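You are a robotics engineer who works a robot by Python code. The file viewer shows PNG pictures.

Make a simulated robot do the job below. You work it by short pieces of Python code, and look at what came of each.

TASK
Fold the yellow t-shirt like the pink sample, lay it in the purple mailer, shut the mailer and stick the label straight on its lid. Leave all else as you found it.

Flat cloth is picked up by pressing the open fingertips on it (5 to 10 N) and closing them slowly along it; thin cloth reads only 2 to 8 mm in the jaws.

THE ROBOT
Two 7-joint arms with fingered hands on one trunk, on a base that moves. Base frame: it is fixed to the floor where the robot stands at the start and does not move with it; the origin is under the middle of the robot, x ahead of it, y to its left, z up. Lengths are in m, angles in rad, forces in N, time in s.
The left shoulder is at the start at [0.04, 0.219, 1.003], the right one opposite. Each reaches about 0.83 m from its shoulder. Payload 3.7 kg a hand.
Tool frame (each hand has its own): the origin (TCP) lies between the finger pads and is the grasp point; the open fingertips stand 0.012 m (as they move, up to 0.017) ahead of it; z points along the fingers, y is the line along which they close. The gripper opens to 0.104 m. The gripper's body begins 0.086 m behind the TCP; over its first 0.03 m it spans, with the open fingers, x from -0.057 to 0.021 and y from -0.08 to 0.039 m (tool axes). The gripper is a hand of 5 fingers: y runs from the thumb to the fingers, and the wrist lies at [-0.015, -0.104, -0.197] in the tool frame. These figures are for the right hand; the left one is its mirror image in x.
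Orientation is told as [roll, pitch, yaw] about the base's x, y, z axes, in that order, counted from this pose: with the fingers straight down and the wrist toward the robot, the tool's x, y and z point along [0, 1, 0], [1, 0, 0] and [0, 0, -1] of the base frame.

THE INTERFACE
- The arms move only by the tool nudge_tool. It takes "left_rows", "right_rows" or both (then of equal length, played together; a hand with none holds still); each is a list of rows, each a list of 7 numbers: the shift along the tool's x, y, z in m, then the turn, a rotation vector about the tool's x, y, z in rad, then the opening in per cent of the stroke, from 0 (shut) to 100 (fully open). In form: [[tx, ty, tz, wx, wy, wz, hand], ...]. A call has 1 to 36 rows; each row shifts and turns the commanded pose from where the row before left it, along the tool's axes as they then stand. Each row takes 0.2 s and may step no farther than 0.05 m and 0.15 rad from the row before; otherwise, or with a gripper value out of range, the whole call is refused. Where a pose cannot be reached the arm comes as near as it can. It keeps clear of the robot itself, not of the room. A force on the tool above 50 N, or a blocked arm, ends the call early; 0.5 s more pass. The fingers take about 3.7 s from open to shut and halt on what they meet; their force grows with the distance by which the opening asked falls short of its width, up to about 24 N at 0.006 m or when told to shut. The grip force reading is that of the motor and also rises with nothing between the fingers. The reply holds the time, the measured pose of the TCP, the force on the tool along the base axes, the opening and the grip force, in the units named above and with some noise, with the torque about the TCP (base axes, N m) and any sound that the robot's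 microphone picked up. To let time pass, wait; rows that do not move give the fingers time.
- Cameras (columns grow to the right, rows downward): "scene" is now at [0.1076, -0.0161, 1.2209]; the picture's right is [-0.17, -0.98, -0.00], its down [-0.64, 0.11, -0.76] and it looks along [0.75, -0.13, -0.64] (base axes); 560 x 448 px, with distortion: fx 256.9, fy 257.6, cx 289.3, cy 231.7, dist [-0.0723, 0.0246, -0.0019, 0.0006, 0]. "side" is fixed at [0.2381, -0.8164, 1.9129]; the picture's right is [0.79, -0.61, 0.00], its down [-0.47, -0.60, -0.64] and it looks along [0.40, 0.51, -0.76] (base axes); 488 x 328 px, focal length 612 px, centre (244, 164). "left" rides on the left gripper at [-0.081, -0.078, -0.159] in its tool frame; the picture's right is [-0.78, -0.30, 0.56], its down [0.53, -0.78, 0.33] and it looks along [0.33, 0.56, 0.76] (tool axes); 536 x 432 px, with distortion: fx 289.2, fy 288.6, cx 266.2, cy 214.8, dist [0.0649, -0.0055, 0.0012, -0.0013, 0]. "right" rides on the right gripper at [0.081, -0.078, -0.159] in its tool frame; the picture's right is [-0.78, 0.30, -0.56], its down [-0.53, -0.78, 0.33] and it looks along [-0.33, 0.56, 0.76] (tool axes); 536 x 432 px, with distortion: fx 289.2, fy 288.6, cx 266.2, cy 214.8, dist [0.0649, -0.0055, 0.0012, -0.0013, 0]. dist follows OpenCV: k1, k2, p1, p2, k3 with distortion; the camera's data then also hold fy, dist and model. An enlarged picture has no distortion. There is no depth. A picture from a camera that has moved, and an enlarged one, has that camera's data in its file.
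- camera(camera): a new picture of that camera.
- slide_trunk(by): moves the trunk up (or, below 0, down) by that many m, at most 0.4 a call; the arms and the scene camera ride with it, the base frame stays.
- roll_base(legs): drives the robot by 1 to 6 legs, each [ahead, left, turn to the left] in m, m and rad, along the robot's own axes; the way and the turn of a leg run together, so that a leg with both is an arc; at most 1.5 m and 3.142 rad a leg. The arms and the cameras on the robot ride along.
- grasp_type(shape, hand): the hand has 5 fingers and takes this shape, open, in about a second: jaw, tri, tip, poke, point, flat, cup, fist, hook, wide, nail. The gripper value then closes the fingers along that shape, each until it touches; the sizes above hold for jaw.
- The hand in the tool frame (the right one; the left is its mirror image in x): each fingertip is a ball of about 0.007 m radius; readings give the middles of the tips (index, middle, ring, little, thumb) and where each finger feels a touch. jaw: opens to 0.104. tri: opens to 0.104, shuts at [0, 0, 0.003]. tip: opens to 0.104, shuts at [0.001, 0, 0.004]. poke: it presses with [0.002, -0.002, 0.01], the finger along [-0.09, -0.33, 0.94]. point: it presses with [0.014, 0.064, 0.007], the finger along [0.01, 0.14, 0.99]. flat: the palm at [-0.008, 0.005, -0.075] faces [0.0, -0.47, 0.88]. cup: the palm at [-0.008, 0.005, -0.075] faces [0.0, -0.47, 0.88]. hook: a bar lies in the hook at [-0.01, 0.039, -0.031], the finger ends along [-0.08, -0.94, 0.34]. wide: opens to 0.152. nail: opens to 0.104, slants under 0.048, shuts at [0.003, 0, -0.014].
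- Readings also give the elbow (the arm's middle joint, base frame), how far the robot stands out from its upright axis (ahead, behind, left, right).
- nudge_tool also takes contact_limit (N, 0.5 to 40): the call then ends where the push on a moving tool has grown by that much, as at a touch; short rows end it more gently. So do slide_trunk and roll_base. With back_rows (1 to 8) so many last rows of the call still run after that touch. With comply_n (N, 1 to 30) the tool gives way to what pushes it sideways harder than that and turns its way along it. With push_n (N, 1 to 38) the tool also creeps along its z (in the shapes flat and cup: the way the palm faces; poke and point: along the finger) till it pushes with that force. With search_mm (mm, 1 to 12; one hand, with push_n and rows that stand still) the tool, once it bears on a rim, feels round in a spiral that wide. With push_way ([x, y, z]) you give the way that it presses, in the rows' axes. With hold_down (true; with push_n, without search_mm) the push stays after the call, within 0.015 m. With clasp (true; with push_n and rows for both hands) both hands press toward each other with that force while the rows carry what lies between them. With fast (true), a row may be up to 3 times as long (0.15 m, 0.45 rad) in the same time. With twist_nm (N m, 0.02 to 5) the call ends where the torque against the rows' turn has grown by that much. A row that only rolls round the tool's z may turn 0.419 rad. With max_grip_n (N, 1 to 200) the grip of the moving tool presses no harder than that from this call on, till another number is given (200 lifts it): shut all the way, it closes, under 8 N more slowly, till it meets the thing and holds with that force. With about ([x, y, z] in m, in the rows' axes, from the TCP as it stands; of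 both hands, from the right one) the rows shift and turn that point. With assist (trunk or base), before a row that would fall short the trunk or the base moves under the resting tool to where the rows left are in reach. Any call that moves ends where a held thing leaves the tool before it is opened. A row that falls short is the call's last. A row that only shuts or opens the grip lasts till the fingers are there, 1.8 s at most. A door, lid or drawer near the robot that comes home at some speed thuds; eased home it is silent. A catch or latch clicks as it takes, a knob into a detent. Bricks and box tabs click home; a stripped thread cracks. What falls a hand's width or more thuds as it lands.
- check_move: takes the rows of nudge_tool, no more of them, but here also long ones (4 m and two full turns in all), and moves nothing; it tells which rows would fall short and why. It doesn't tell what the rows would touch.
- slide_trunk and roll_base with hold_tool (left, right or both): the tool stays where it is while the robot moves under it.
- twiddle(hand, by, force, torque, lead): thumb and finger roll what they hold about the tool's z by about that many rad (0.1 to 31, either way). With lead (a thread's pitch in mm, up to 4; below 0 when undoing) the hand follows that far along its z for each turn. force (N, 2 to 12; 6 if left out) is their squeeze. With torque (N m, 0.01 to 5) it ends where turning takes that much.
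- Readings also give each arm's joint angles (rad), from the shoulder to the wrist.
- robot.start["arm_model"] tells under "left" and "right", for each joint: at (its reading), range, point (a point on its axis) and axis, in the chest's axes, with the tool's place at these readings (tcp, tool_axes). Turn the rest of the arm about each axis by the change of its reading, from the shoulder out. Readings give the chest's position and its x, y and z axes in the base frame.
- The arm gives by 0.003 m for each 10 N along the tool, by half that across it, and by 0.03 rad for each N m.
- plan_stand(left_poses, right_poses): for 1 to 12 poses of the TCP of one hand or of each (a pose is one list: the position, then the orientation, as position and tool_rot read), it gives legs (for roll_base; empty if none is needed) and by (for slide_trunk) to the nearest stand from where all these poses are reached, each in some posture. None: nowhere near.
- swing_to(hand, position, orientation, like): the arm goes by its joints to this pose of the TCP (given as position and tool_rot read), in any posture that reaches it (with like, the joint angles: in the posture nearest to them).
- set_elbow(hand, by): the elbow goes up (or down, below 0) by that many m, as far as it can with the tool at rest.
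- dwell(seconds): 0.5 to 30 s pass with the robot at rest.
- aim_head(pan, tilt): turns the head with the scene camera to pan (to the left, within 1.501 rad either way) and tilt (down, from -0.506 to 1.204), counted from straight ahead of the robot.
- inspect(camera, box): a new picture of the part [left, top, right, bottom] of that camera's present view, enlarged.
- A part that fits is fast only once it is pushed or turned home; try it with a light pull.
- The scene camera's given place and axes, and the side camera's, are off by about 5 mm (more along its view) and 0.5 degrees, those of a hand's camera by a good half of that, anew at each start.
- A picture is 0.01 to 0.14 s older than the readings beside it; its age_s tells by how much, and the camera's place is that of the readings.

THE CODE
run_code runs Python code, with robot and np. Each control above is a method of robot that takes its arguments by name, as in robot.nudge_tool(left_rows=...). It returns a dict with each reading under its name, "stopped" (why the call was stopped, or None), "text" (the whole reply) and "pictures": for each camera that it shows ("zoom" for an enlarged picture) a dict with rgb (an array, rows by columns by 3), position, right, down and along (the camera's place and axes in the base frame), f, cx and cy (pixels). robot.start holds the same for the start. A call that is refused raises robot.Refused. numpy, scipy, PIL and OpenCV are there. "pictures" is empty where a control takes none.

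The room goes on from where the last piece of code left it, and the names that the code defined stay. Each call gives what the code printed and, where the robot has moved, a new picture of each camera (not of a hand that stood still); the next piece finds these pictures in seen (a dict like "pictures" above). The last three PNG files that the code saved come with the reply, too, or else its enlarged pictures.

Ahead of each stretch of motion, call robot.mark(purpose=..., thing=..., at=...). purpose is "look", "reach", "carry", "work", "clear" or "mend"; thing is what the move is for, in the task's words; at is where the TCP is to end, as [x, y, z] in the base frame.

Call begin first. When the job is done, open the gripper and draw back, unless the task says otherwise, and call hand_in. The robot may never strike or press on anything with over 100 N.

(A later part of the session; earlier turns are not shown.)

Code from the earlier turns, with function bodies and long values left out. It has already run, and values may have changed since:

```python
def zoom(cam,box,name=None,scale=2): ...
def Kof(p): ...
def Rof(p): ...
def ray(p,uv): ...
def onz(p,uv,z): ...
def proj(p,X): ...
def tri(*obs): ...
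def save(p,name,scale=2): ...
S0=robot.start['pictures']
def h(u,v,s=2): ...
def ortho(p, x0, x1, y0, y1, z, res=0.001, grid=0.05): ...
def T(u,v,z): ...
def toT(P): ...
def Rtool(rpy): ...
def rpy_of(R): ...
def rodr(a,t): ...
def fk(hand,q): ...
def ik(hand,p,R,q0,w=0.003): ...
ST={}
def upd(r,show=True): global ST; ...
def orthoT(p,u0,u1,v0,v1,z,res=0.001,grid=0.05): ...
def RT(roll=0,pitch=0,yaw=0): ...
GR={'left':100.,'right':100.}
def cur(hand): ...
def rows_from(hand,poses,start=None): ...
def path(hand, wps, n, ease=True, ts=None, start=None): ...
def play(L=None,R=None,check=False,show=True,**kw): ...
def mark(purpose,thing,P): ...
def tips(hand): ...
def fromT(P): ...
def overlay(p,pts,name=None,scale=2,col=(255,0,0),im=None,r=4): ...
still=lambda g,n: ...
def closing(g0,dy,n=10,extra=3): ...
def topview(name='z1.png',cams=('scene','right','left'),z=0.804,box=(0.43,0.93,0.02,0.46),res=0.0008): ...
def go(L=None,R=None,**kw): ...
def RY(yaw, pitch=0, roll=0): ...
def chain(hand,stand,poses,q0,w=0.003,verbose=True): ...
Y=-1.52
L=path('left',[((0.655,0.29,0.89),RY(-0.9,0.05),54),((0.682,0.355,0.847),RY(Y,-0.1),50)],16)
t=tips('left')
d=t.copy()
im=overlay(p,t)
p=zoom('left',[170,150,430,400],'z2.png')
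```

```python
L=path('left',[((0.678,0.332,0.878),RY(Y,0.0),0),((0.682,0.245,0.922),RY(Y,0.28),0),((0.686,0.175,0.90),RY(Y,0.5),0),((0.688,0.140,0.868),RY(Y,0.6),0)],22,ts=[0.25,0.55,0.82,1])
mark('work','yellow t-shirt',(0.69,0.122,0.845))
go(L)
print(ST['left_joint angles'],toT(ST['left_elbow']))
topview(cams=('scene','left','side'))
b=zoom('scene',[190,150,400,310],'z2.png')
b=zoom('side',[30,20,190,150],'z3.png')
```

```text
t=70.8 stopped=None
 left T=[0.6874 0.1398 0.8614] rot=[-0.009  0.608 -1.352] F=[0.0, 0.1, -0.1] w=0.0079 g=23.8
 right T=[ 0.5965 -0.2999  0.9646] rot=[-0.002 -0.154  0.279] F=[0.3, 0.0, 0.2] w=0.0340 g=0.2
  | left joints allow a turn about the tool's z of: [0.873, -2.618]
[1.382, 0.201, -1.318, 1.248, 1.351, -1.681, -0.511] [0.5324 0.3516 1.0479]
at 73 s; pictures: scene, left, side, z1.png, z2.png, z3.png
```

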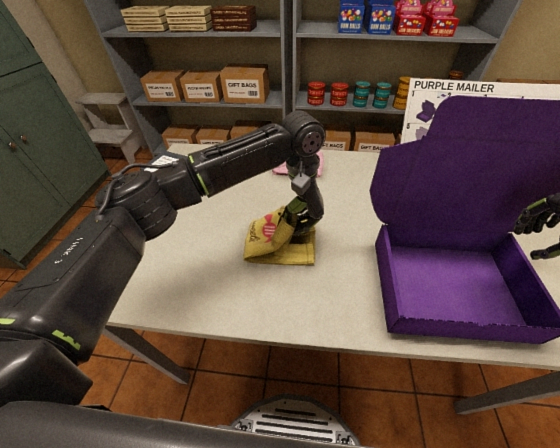

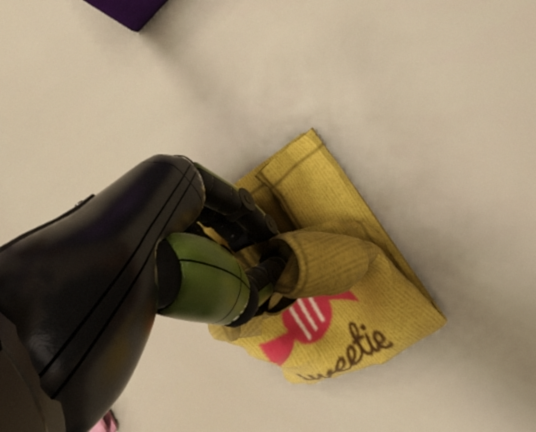

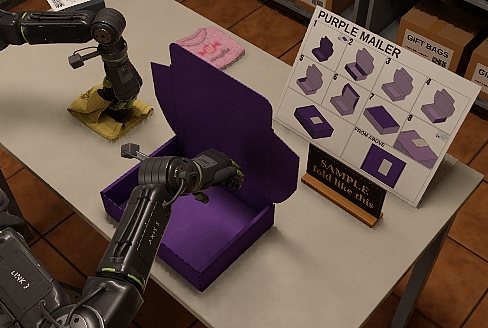

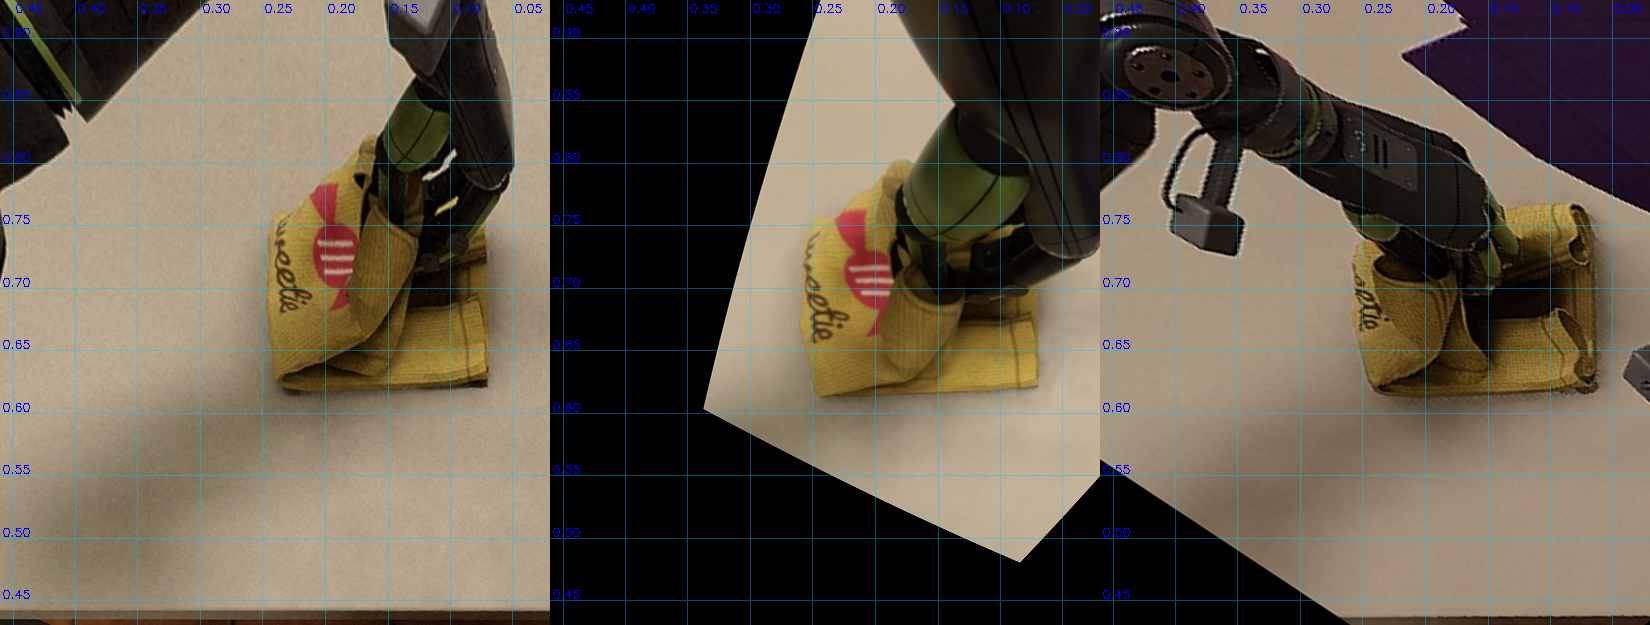

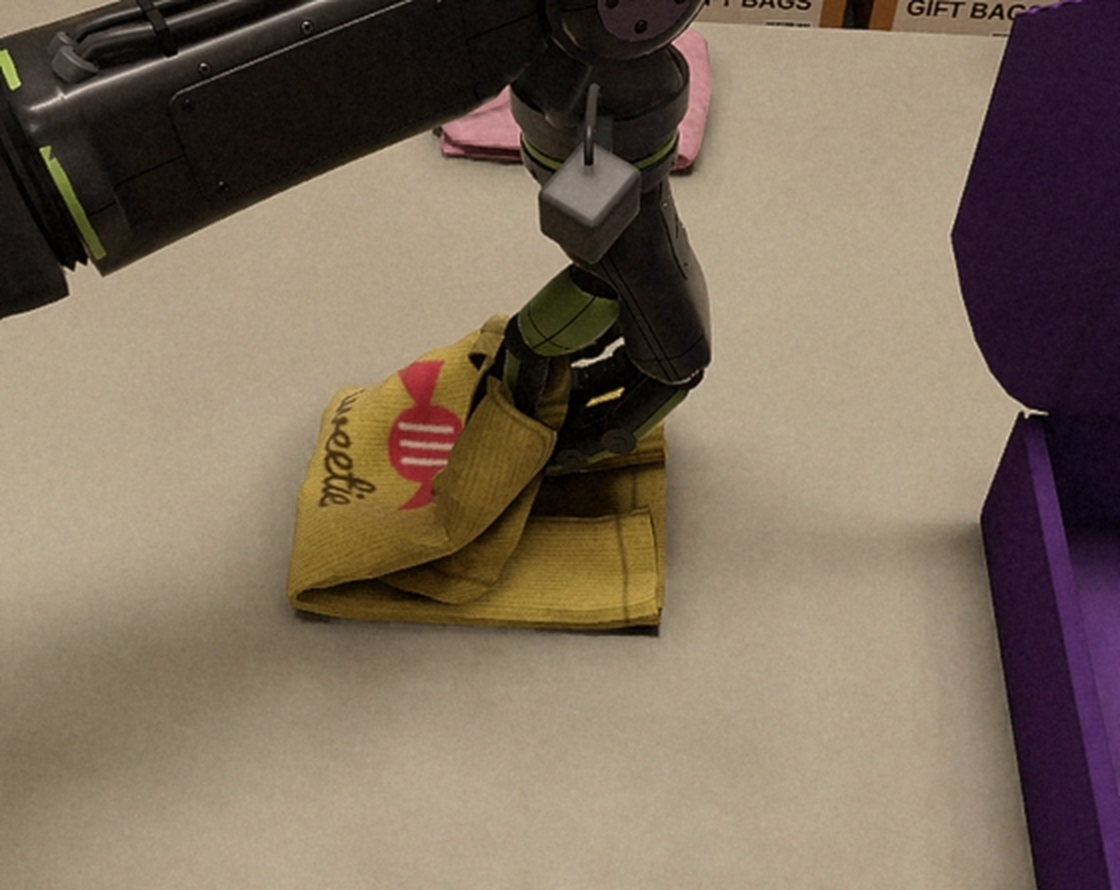

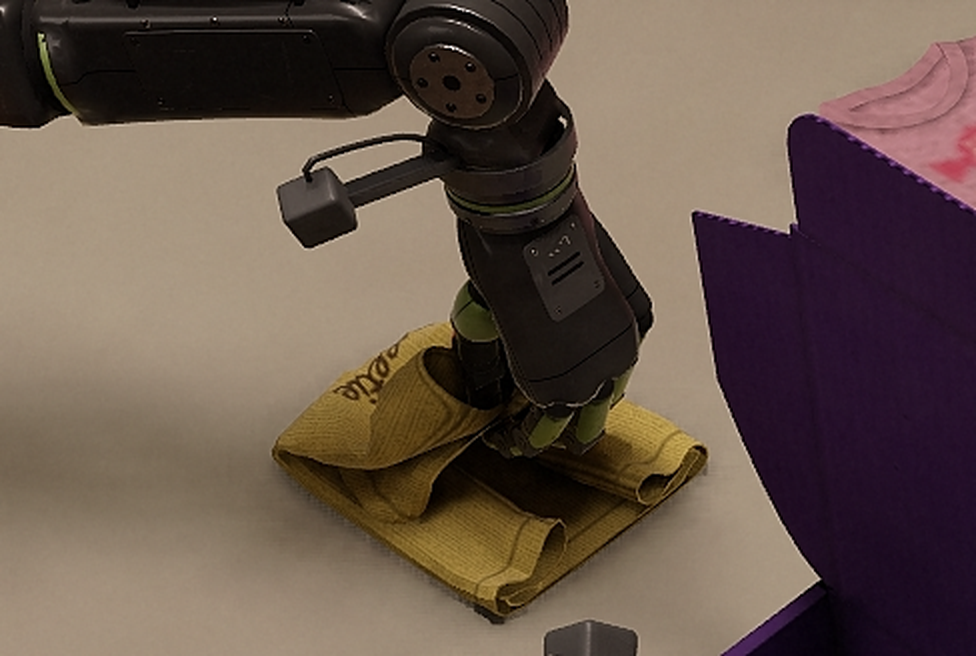

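```python
L=path('left',[((0.689,0.128,0.849),RY(Y,0.6),0),((0.690,0.118,0.849),RY(Y,0.5),18),((0.692,0.088,0.846),RY(Y,0.3),30),((0.694,0.052,0.848),RY(Y,0.1),34),((0.694,0.052,0.868),RY(Y,0.05),40)],18,ts=[0.17,0.38,0.62,0.85,1],ease=False)
mark('clear','yellow t-shirt',(0.694,0.052,0.868))
go(L)
topview(cams=('scene','left','side'),box=(0.55,0.85,0.0,0.3),res=0.0006,z=0.812)
b=zoom('scene',[210,170,380,300],'z2.png')
b=zoom('side',[60,60,180,150],'z3.png')
```

```text
t=77.2 stopped=None
 left T=[0.695  0.0529 0.8685] rot=[ 0.004  0.05  -1.344] F=[0.1, 0.0, -0.1] w=0.0409 g=0.1
 right T=[ 0.5964 -0.2998  0.9646] rot=[-0.002 -0.154  0.279] F=[0.2, -0.1, 0.1] w=0.0340 g=0.0
  | left joints allow a turn about the tool's z of: [1.047, -3.142]
at 77 s; pictures: scene, left, side, z1.png, z2.png, z3.png
```

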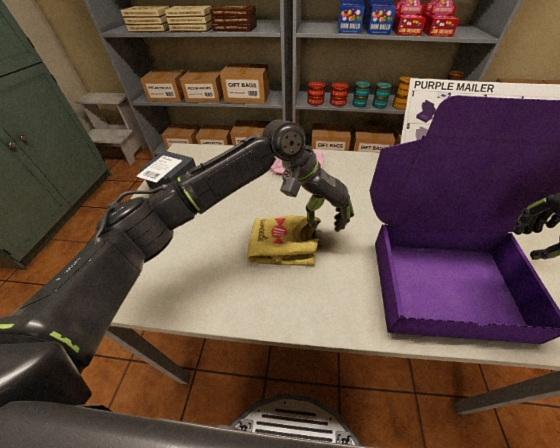

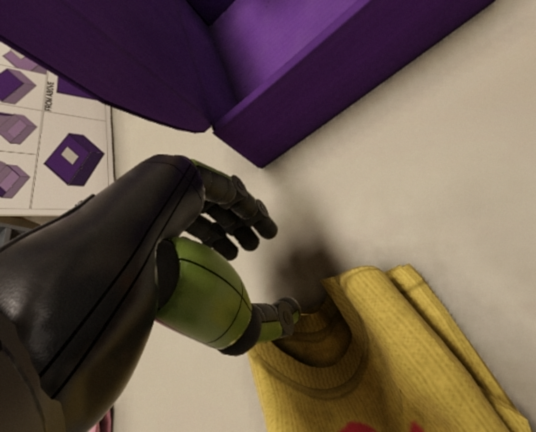

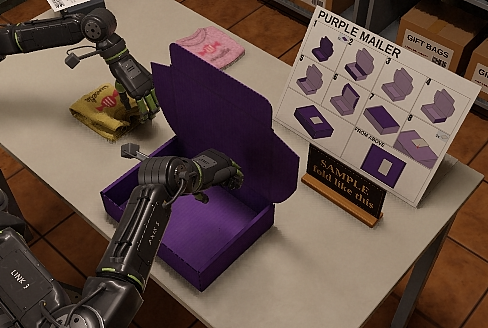

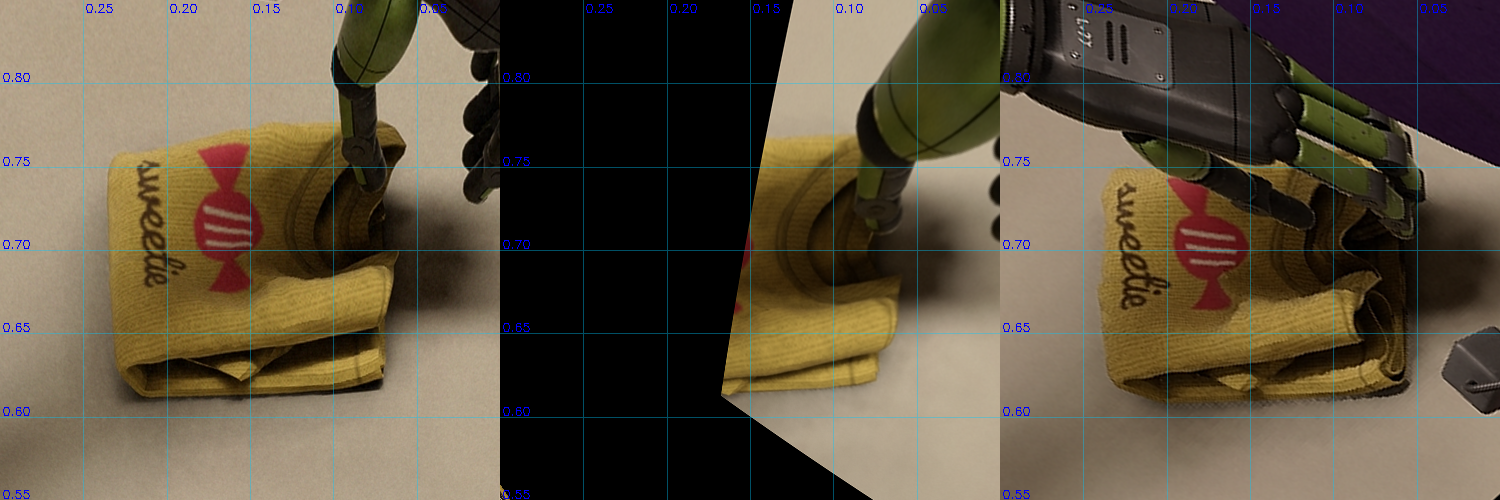

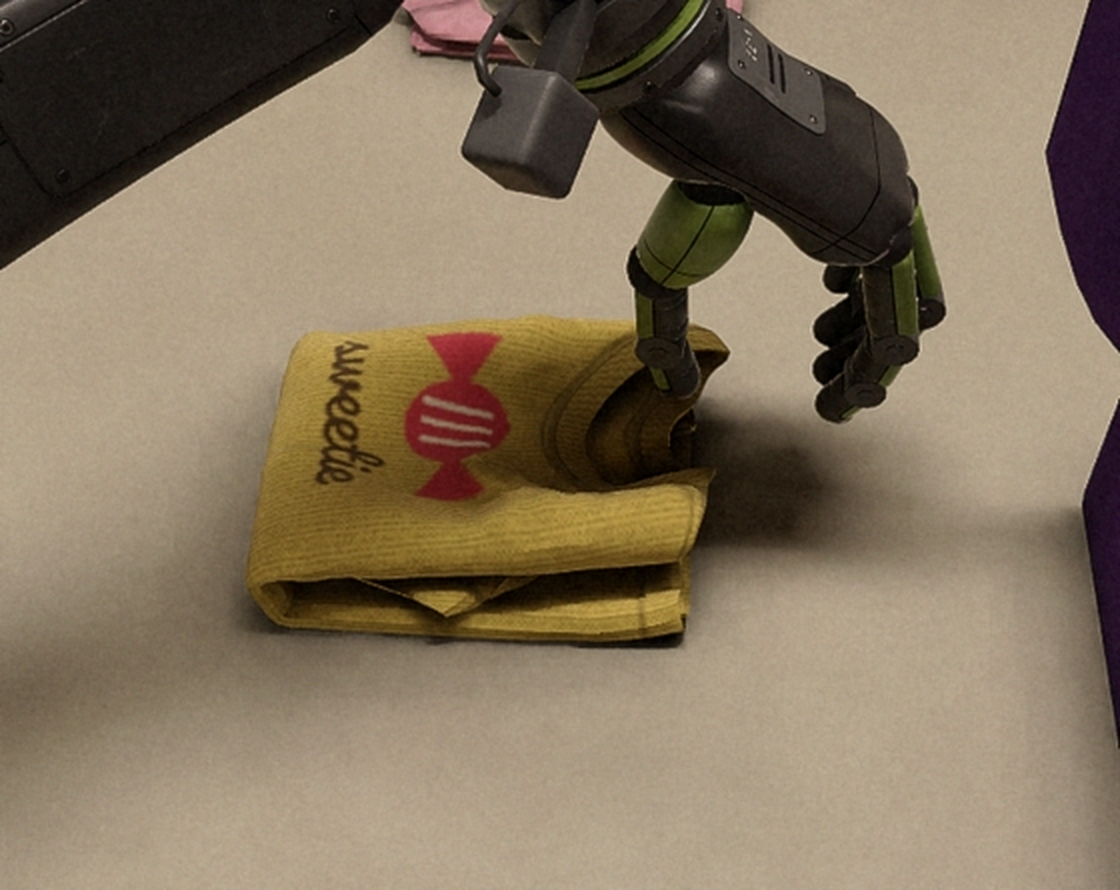

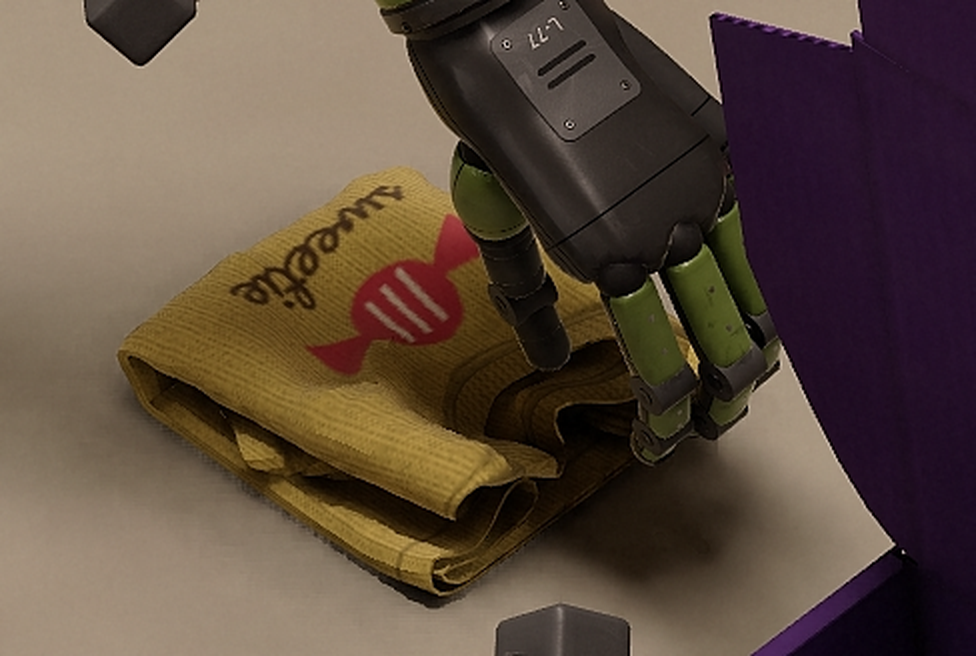

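```python
b1=zoom('scene',[210,170,380,300]); b2=zoom('side',[60,60,180,150])
for k,obs in {'near shoulder':[(b1,h(690,555)),(b2,h(455,517))],'fold top near':[(b1,h(250,578)),(b2,h(120,355))],'hem near bottom':[(b1,h(682,640)),(b2,h(437,596))],'neck pt':[(b1,h(714,470)),(b2,h(557,477))],'print':[(b1,h(457,423)),(b2,h(405,303))]}.items():
    X,e=tri(*obs); print(k,toT(X),e)
for uv in [(492,425),(520,362),(560,345),(553,378),(520,447),(425,305),(385,275),(470,262),(560,290)]:
    print(uv,toT(onz(S0['scene'],uv,0.0)))
print('base front',toT(onz(seen['scene'],(295,396),0.2)),toT(onz(seen['scene'],(235,425),0.2)),toT(onz(seen['scene'],(355,440),0.2)))
save(S0['scene'],'z1.png')
print(ST['stands out'])
```

```text
near shoulder [0.641  0.0698 0.8297] [0.0027, 0.0027]
fold top near [0.6198 0.2245 0.821 ] [0.0048, 0.0048]
hem near bottom [0.6267 0.0703 0.7998] [0.0012, 0.0012]
neck pt [0.6791 0.0616 0.8285] [0.005, 0.005]
print [0.6941 0.1595 0.8315] [0.0021, 0.0021]
(492, 425) [ 0.0537 -0.8804  0.    ]
(520, 362) [ 0.1822 -1.2294  0.    ]
(560, 345) [ 0.1674 -1.4997  0.    ]
(553, 378) [ 0.0813 -1.2997  0.    ]
(520, 447) [-0.0306 -0.9169  0.    ]
(425, 305) [ 0.6022 -1.0263  0.    ]
(385, 275) [ 0.8673 -0.9452  0.    ]
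(470, 262) [ 0.7549 -1.5496  0.    ]
(560, 290) [ 0.3834 -1.8764  0.    ]
base front [0.439  0.0901 0.2   ] [0.3263 0.2939 0.2   ] [ 0.3242 -0.1267  0.2   ]
[0.58, 0.38, 0.36, 0.6]
at 77 s; pictures: z1.png
```

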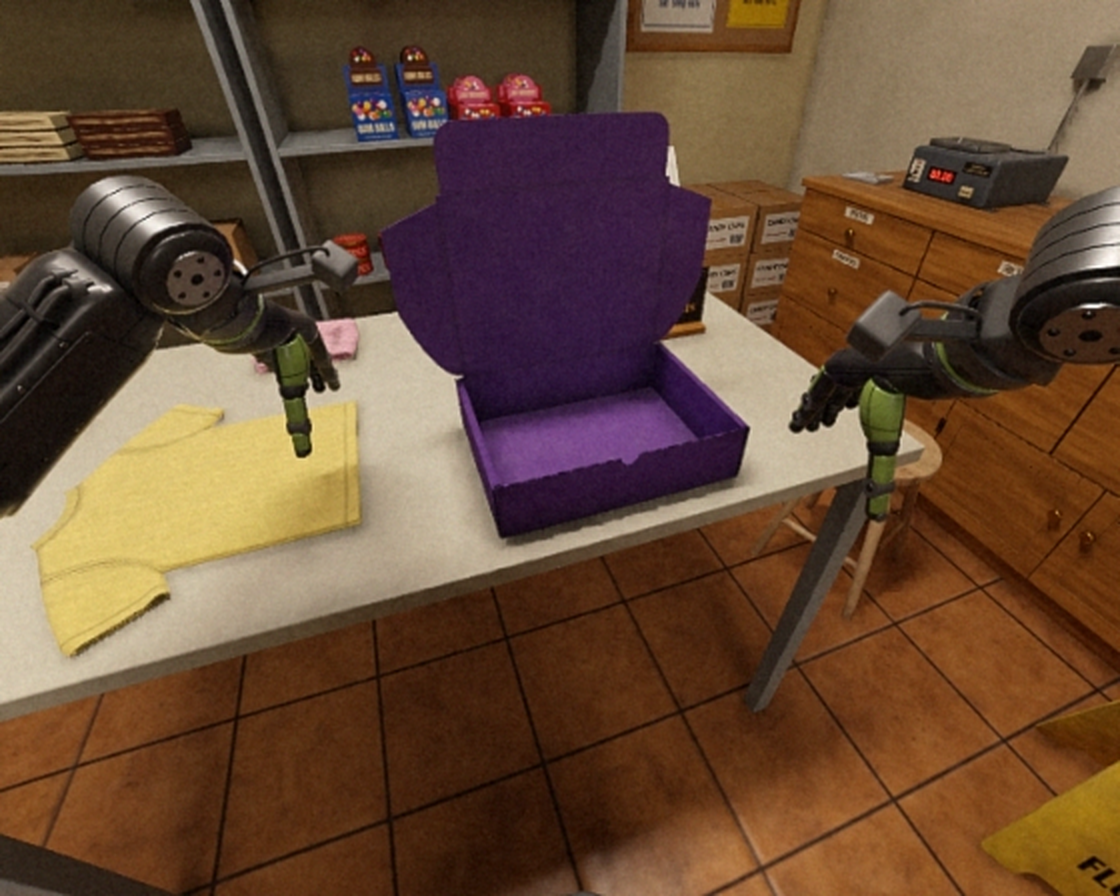

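```python
L=path('left',[((0.692,0.10,0.866),RY(Y,0.04),56),((0.690,0.118,0.848),RY(Y,0.04),60)],7)
mark('reach','folded yellow t-shirt',(0.69,0.118,0.818))
go(L)
p=zoom('left',[170,130,430,400]); t=tips('left'); d=t.copy(); d[:,2]=[0.806,0.806,0.806,0.806,0.812]
im=overlay(p,t); overlay(p,d,'z1.png',im=im,col=(0,0,255))
p=zoom('side',[60,60,180,150]); im=overlay(p,t); overlay(p,d,'z2.png',im=im,col=(0,0,255))
print(t)
```

```text
t=79.1 stopped=None
 left T=[0.689  0.1181 0.8481] rot=[ 0.003  0.044 -1.346] F=[0.1, -0.1, -0.1] w=0.0611 g=0.1
 right T=[ 0.5964 -0.2998  0.9647] rot=[-0.002 -0.154  0.279] F=[0.2, -0.1, 0.1] w=0.0340 g=0.0
  | left joints allow a turn about the tool's z of: [1.396, -3.84]
[[0.6854 0.0797 0.8424]
 [0.7017 0.0816 0.8428]
 [0.7195 0.0815 0.8472]
 [0.7341 0.0788 0.8585]
 [0.6869 0.1571 0.8461]]
at 79 s; pictures: scene, left, side, z1.png, z2.png
```

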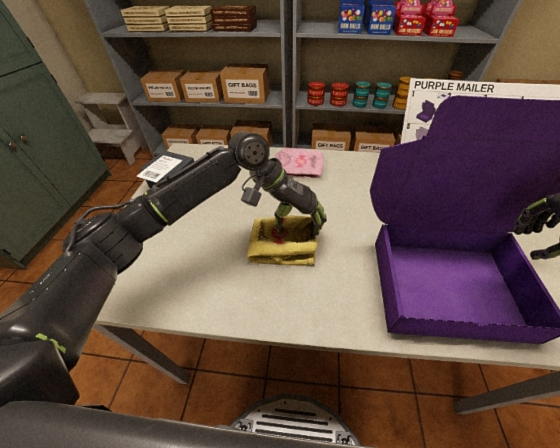

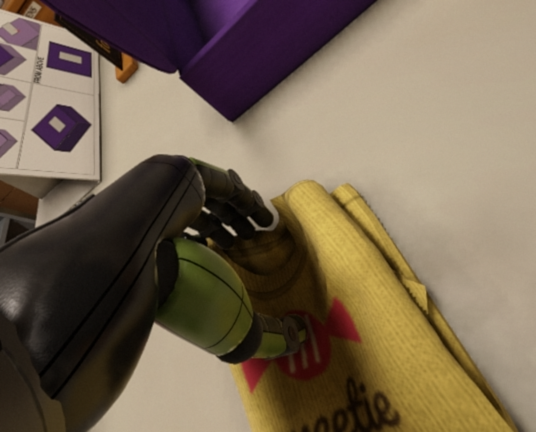

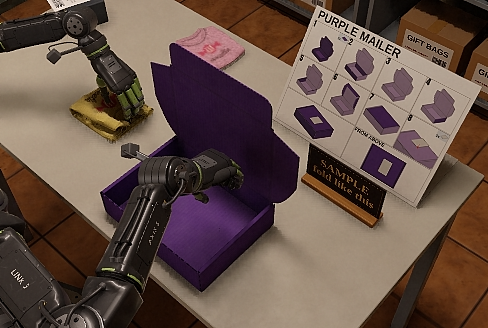

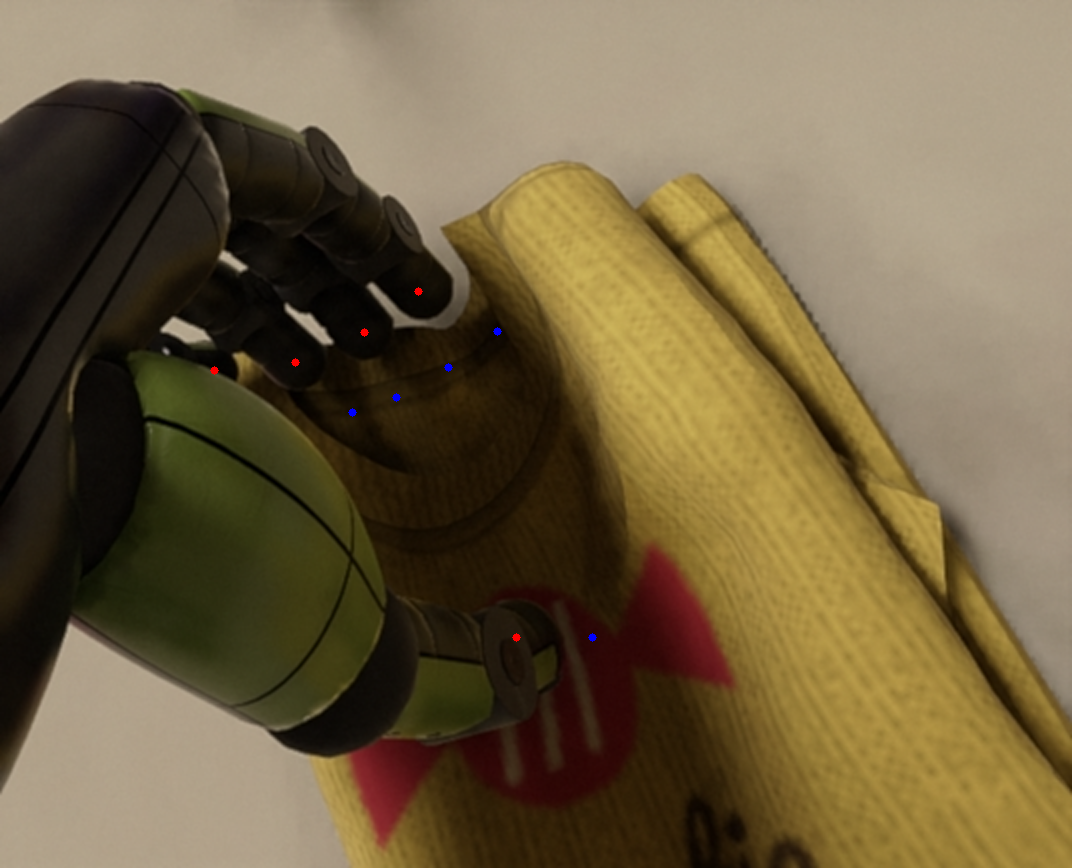

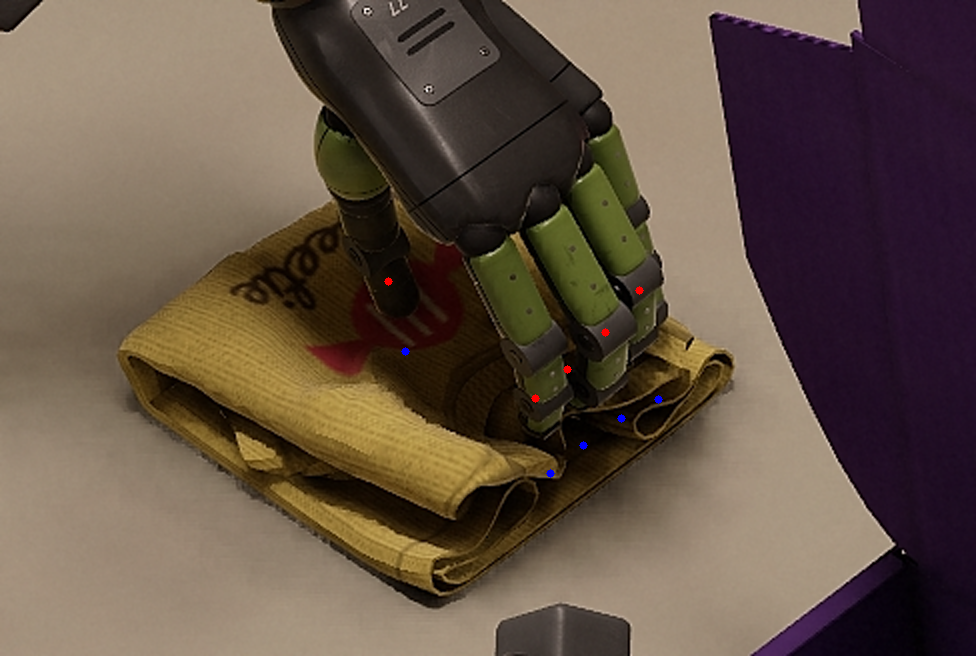

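```python
upd(robot.nudge_tool(left_rows=[[0.0015,0,0.005,0,0,0,60]]*3+still(60,8),push_n=8))
print(ST['left_wrist_torque'])
if ST['left_wrist_force'][2]>4:
    upd(robot.nudge_tool(left_rows=closing(60,-0.01,n=15,extra=2),push_n=8))
    GR['left']=0
print(ST['left_fingertips'])
p=zoom('left',[170,130,430,400],'z1.png')
b=zoom('scene',[210,170,380,300],'z2.png')
b=zoom('side',[60,60,180,150],'z3.png')
```

```text
t=81.8 stopped=None
 left T=[0.6942 0.1191 0.817 ] rot=[ 0.004  0.04  -1.342] F=[0.7, 0.1, 8.1] w=0.0634 g=0.0
 right T=[ 0.596  -0.2997  0.9649] rot=[-0.002 -0.154  0.279] F=[0.3, -0.1, 0.1] w=0.0340 g=0.1
  | left_mean force: [0.18, -0.02, 5.61] | right_mean force: [0.19, -0.05, 0.12] | left joints allow a turn about the tool's z of: [1.396, -3.84]
[0.12, -0.02, 0.03]
t=88.5 stopped=None
 left T=[0.6934 0.1278 0.8162] rot=[ 0.004  0.035 -1.346] F=[1.5, -1.1, 7.9] w=0.0099 g=23.8
 right T=[ 0.596  -0.2998  0.9649] rot=[-0.002 -0.154  0.279] F=[0.1, 0.0, 0.1] w=0.0340 g=0.1
  | left_mean force: [1.13, -1.31, 7.77] | right_mean force: [0.08, -0.04, 0.07] | left joints allow a turn about the tool's z of: [1.396, -3.84]
[[-0.0067, 0.0131, 0.004], [0.0112, 0.0122, 0.0048], [0.028, 0.012, 0.0012], [0.0425, 0.0112, -0.0135], [0.0001, -0.0058, 0.0012]]
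at 89 s; pictures: scene, left, side, z1.png, z2.png, z3.png
```

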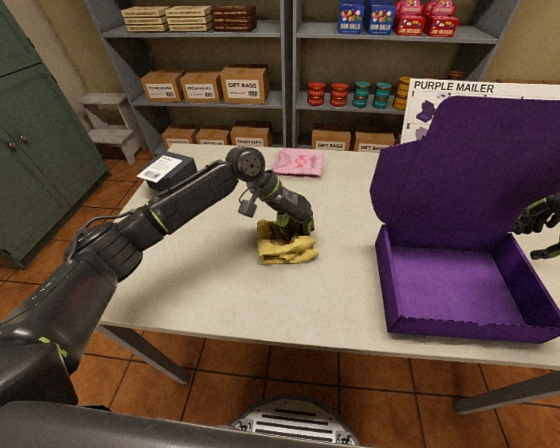

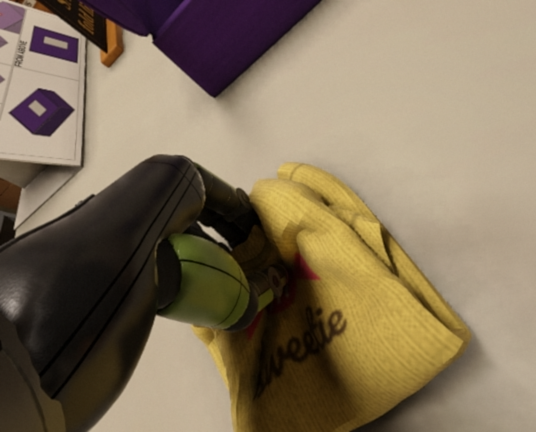

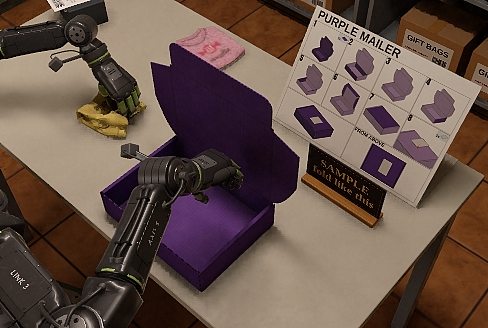

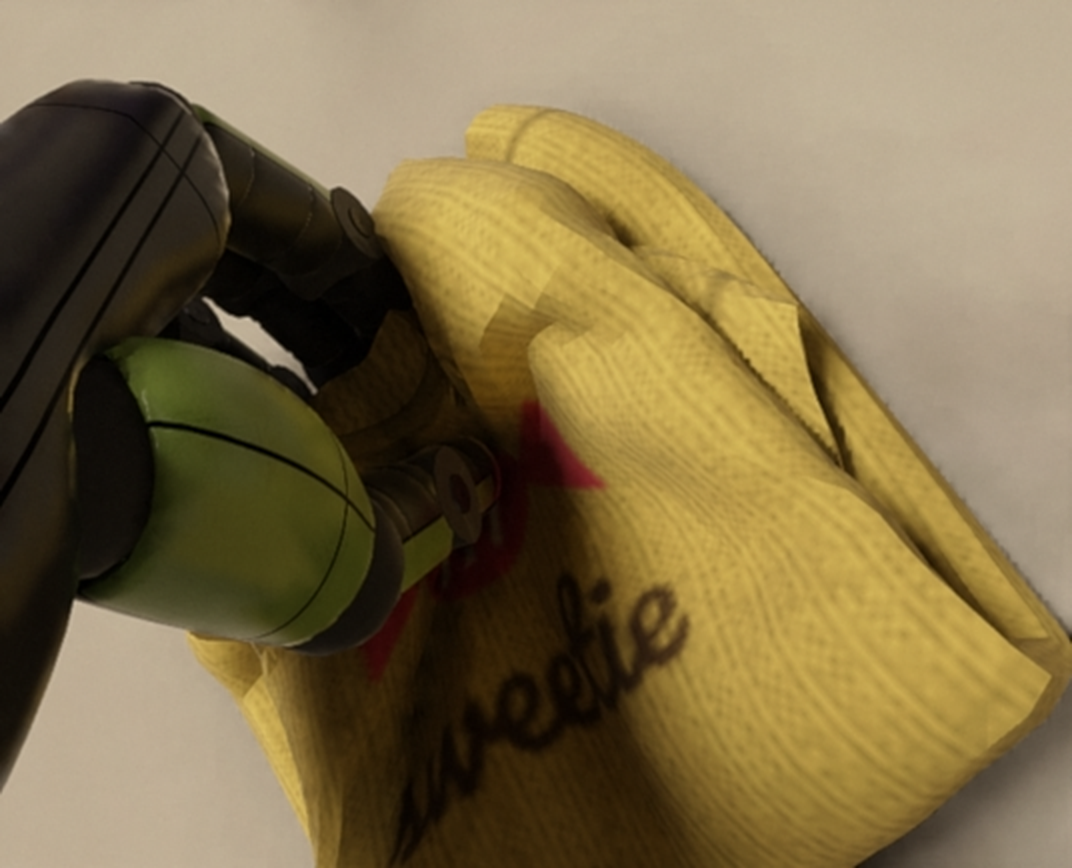

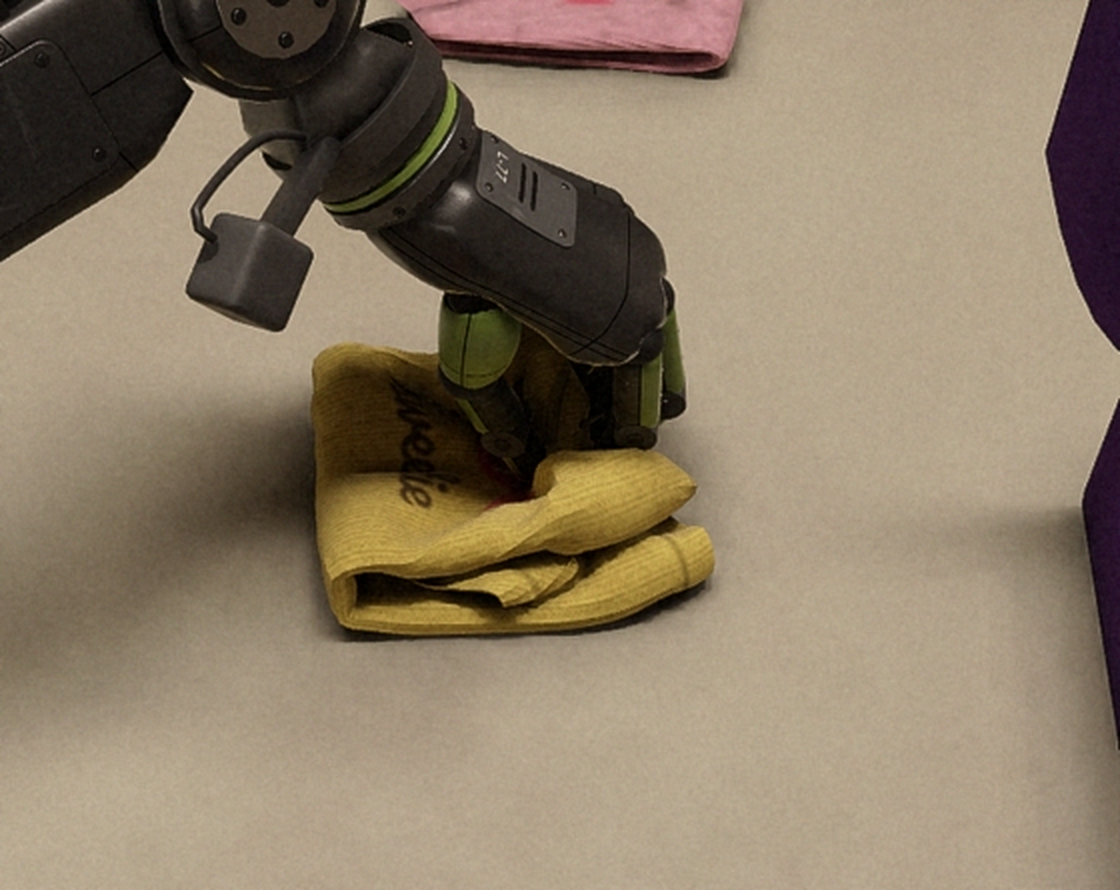

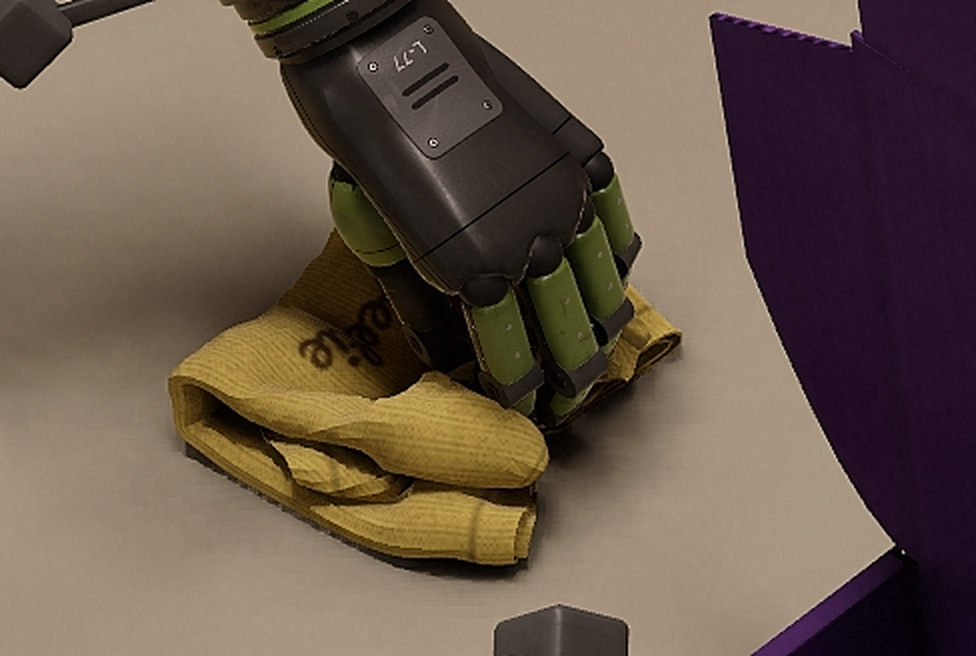

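```python
print(ST['clock'],cur('left')[0],GR)
L=path('left',[((0.69,0.135,0.875),RY(Y,0.03),0)],8)
mark('carry','folded yellow t-shirt',(0.585,-0.27,0.822))
go(L)
p=zoom('left',[170,130,430,400],'z1.png')
b=zoom('scene',[210,160,380,290],'z2.png')
b=zoom('side',[55,50,175,140],'z3.png')
```

```text
88.5 [0.6934 0.1278 0.8162] {'left': 0, 'right': 34.0}
t=90.8 stopped=None
 left T=[0.6901 0.1377 0.8707] rot=[ 0.     0.04  -1.344] F=[0.1, -0.2, -0.5] w=0.0099 g=23.8
 right T=[ 0.5964 -0.2998  0.9647] rot=[-0.002 -0.154  0.277] F=[0.2, 0.0, 0.0] w=0.0340 g=0.1
  | left joints allow a turn about the tool's z of: [2.094, -3.665]
at 92 s; pictures: scene, left, side, z1.png, z2.png, z3.png
```

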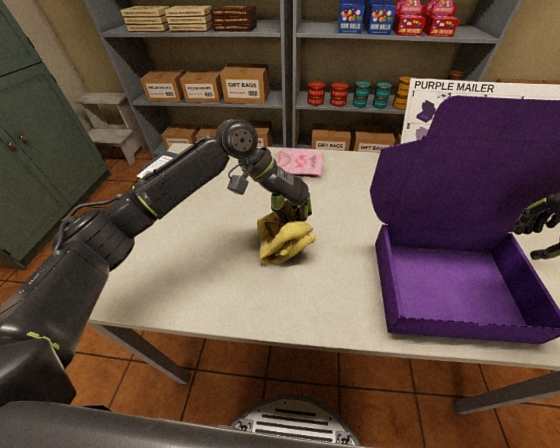

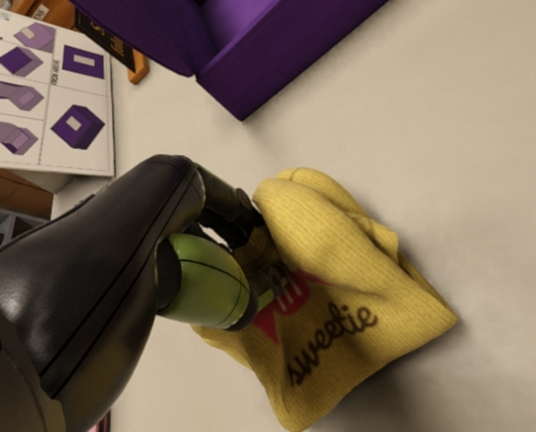

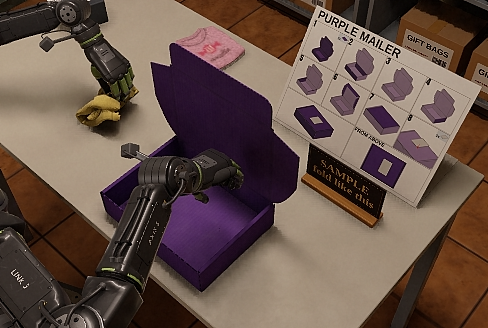

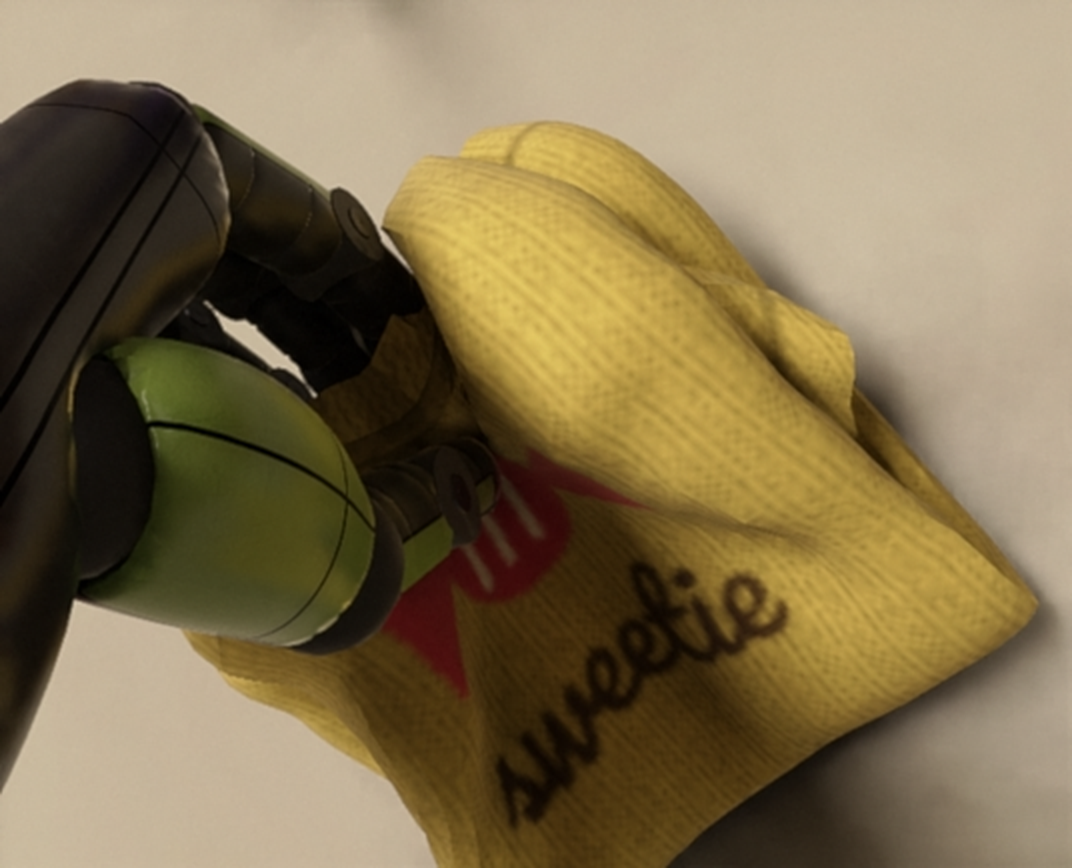

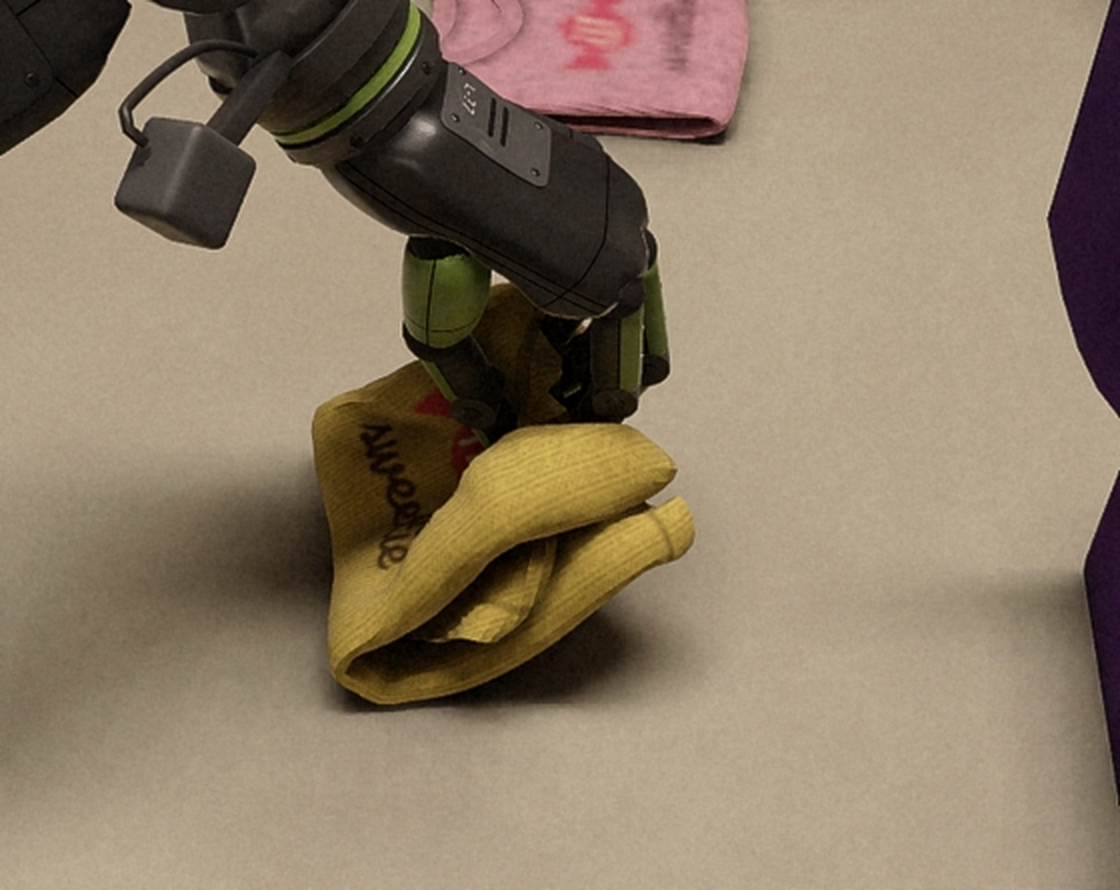

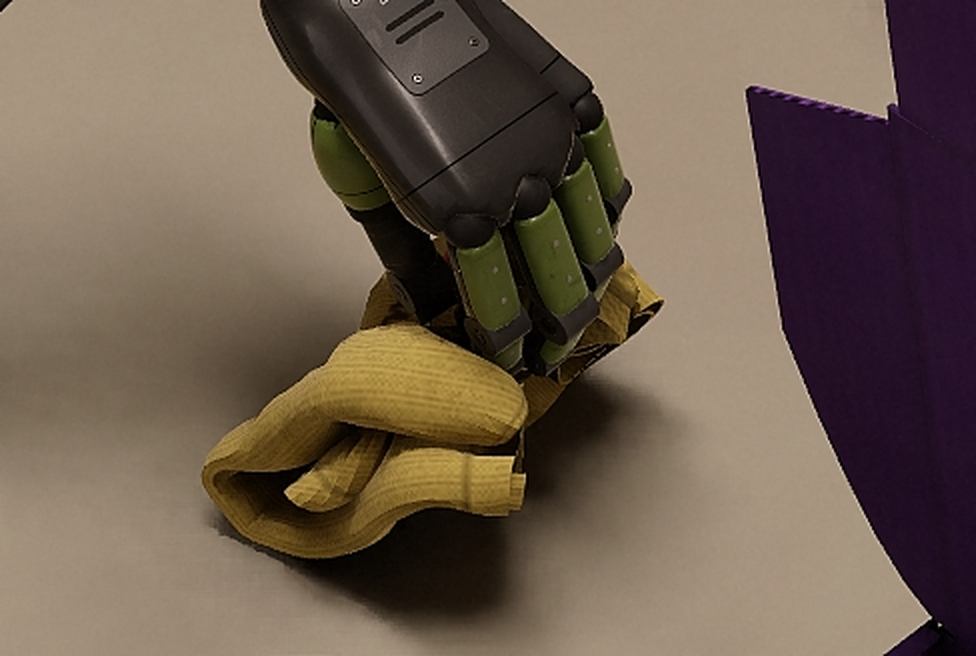

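```python
L=path('left',[((0.672,0.145,0.95),RY(Y,0.0),0),((0.617,0.14,1.012),RY(-1.56,0.0),0)],14)
if go(L) is not None and ST['stopped'] is None and ST['left_gripper_width']>0.006:
    upd(robot.roll_base(legs=[[-0.073,-0.323,0.0]]))
    print(toT(ST['chest position']),ST['robot x, y, heading'],ST['left_joint angles'],ST['right_joint angles'])
b=zoom('scene',[170,90,450,370],'z2.png')
b=zoom('side',[70,60,300,300],'z3.png')
```

```text
t=94.9 stopped=None
 left T=[0.6177 0.1404 1.0119] rot=[-0.005 -0.005 -1.388] F=[0.1, -0.6, -0.5] w=0.0086 g=23.6
 right T=[ 0.5965 -0.2997  0.9647] rot=[-0.002 -0.154  0.279] F=[0.1, -0.1, 0.1] w=0.0340 g=0.2
  | left joints allow a turn about the tool's z of: [2.443, -3.84]
t=97.2 stopped=None
 left T=[ 0.544  -0.1787  1.012 ] rot=[-0.005 -0.004 -1.391] F=[-0.1, -0.7, -0.4] w=0.0086 g=24.3
 right T=[ 0.5211 -0.6187  0.9646] rot=[ 0.    -0.154  0.276] F=[0.1, -0.4, 0.0] w=0.0340 g=0.0
[ 0.109  -0.2328  1.1014] [0.1489, -0.2055, 0.165] [1.34, 0.543, -0.887, 1.728, 1.728, -1.557, -0.398] [1.087, 1.723, -0.97, 2.199, 1.335, -0.904, 0.513]
at 99 s; pictures: scene, right, left, side, z2.png, z3.png
```

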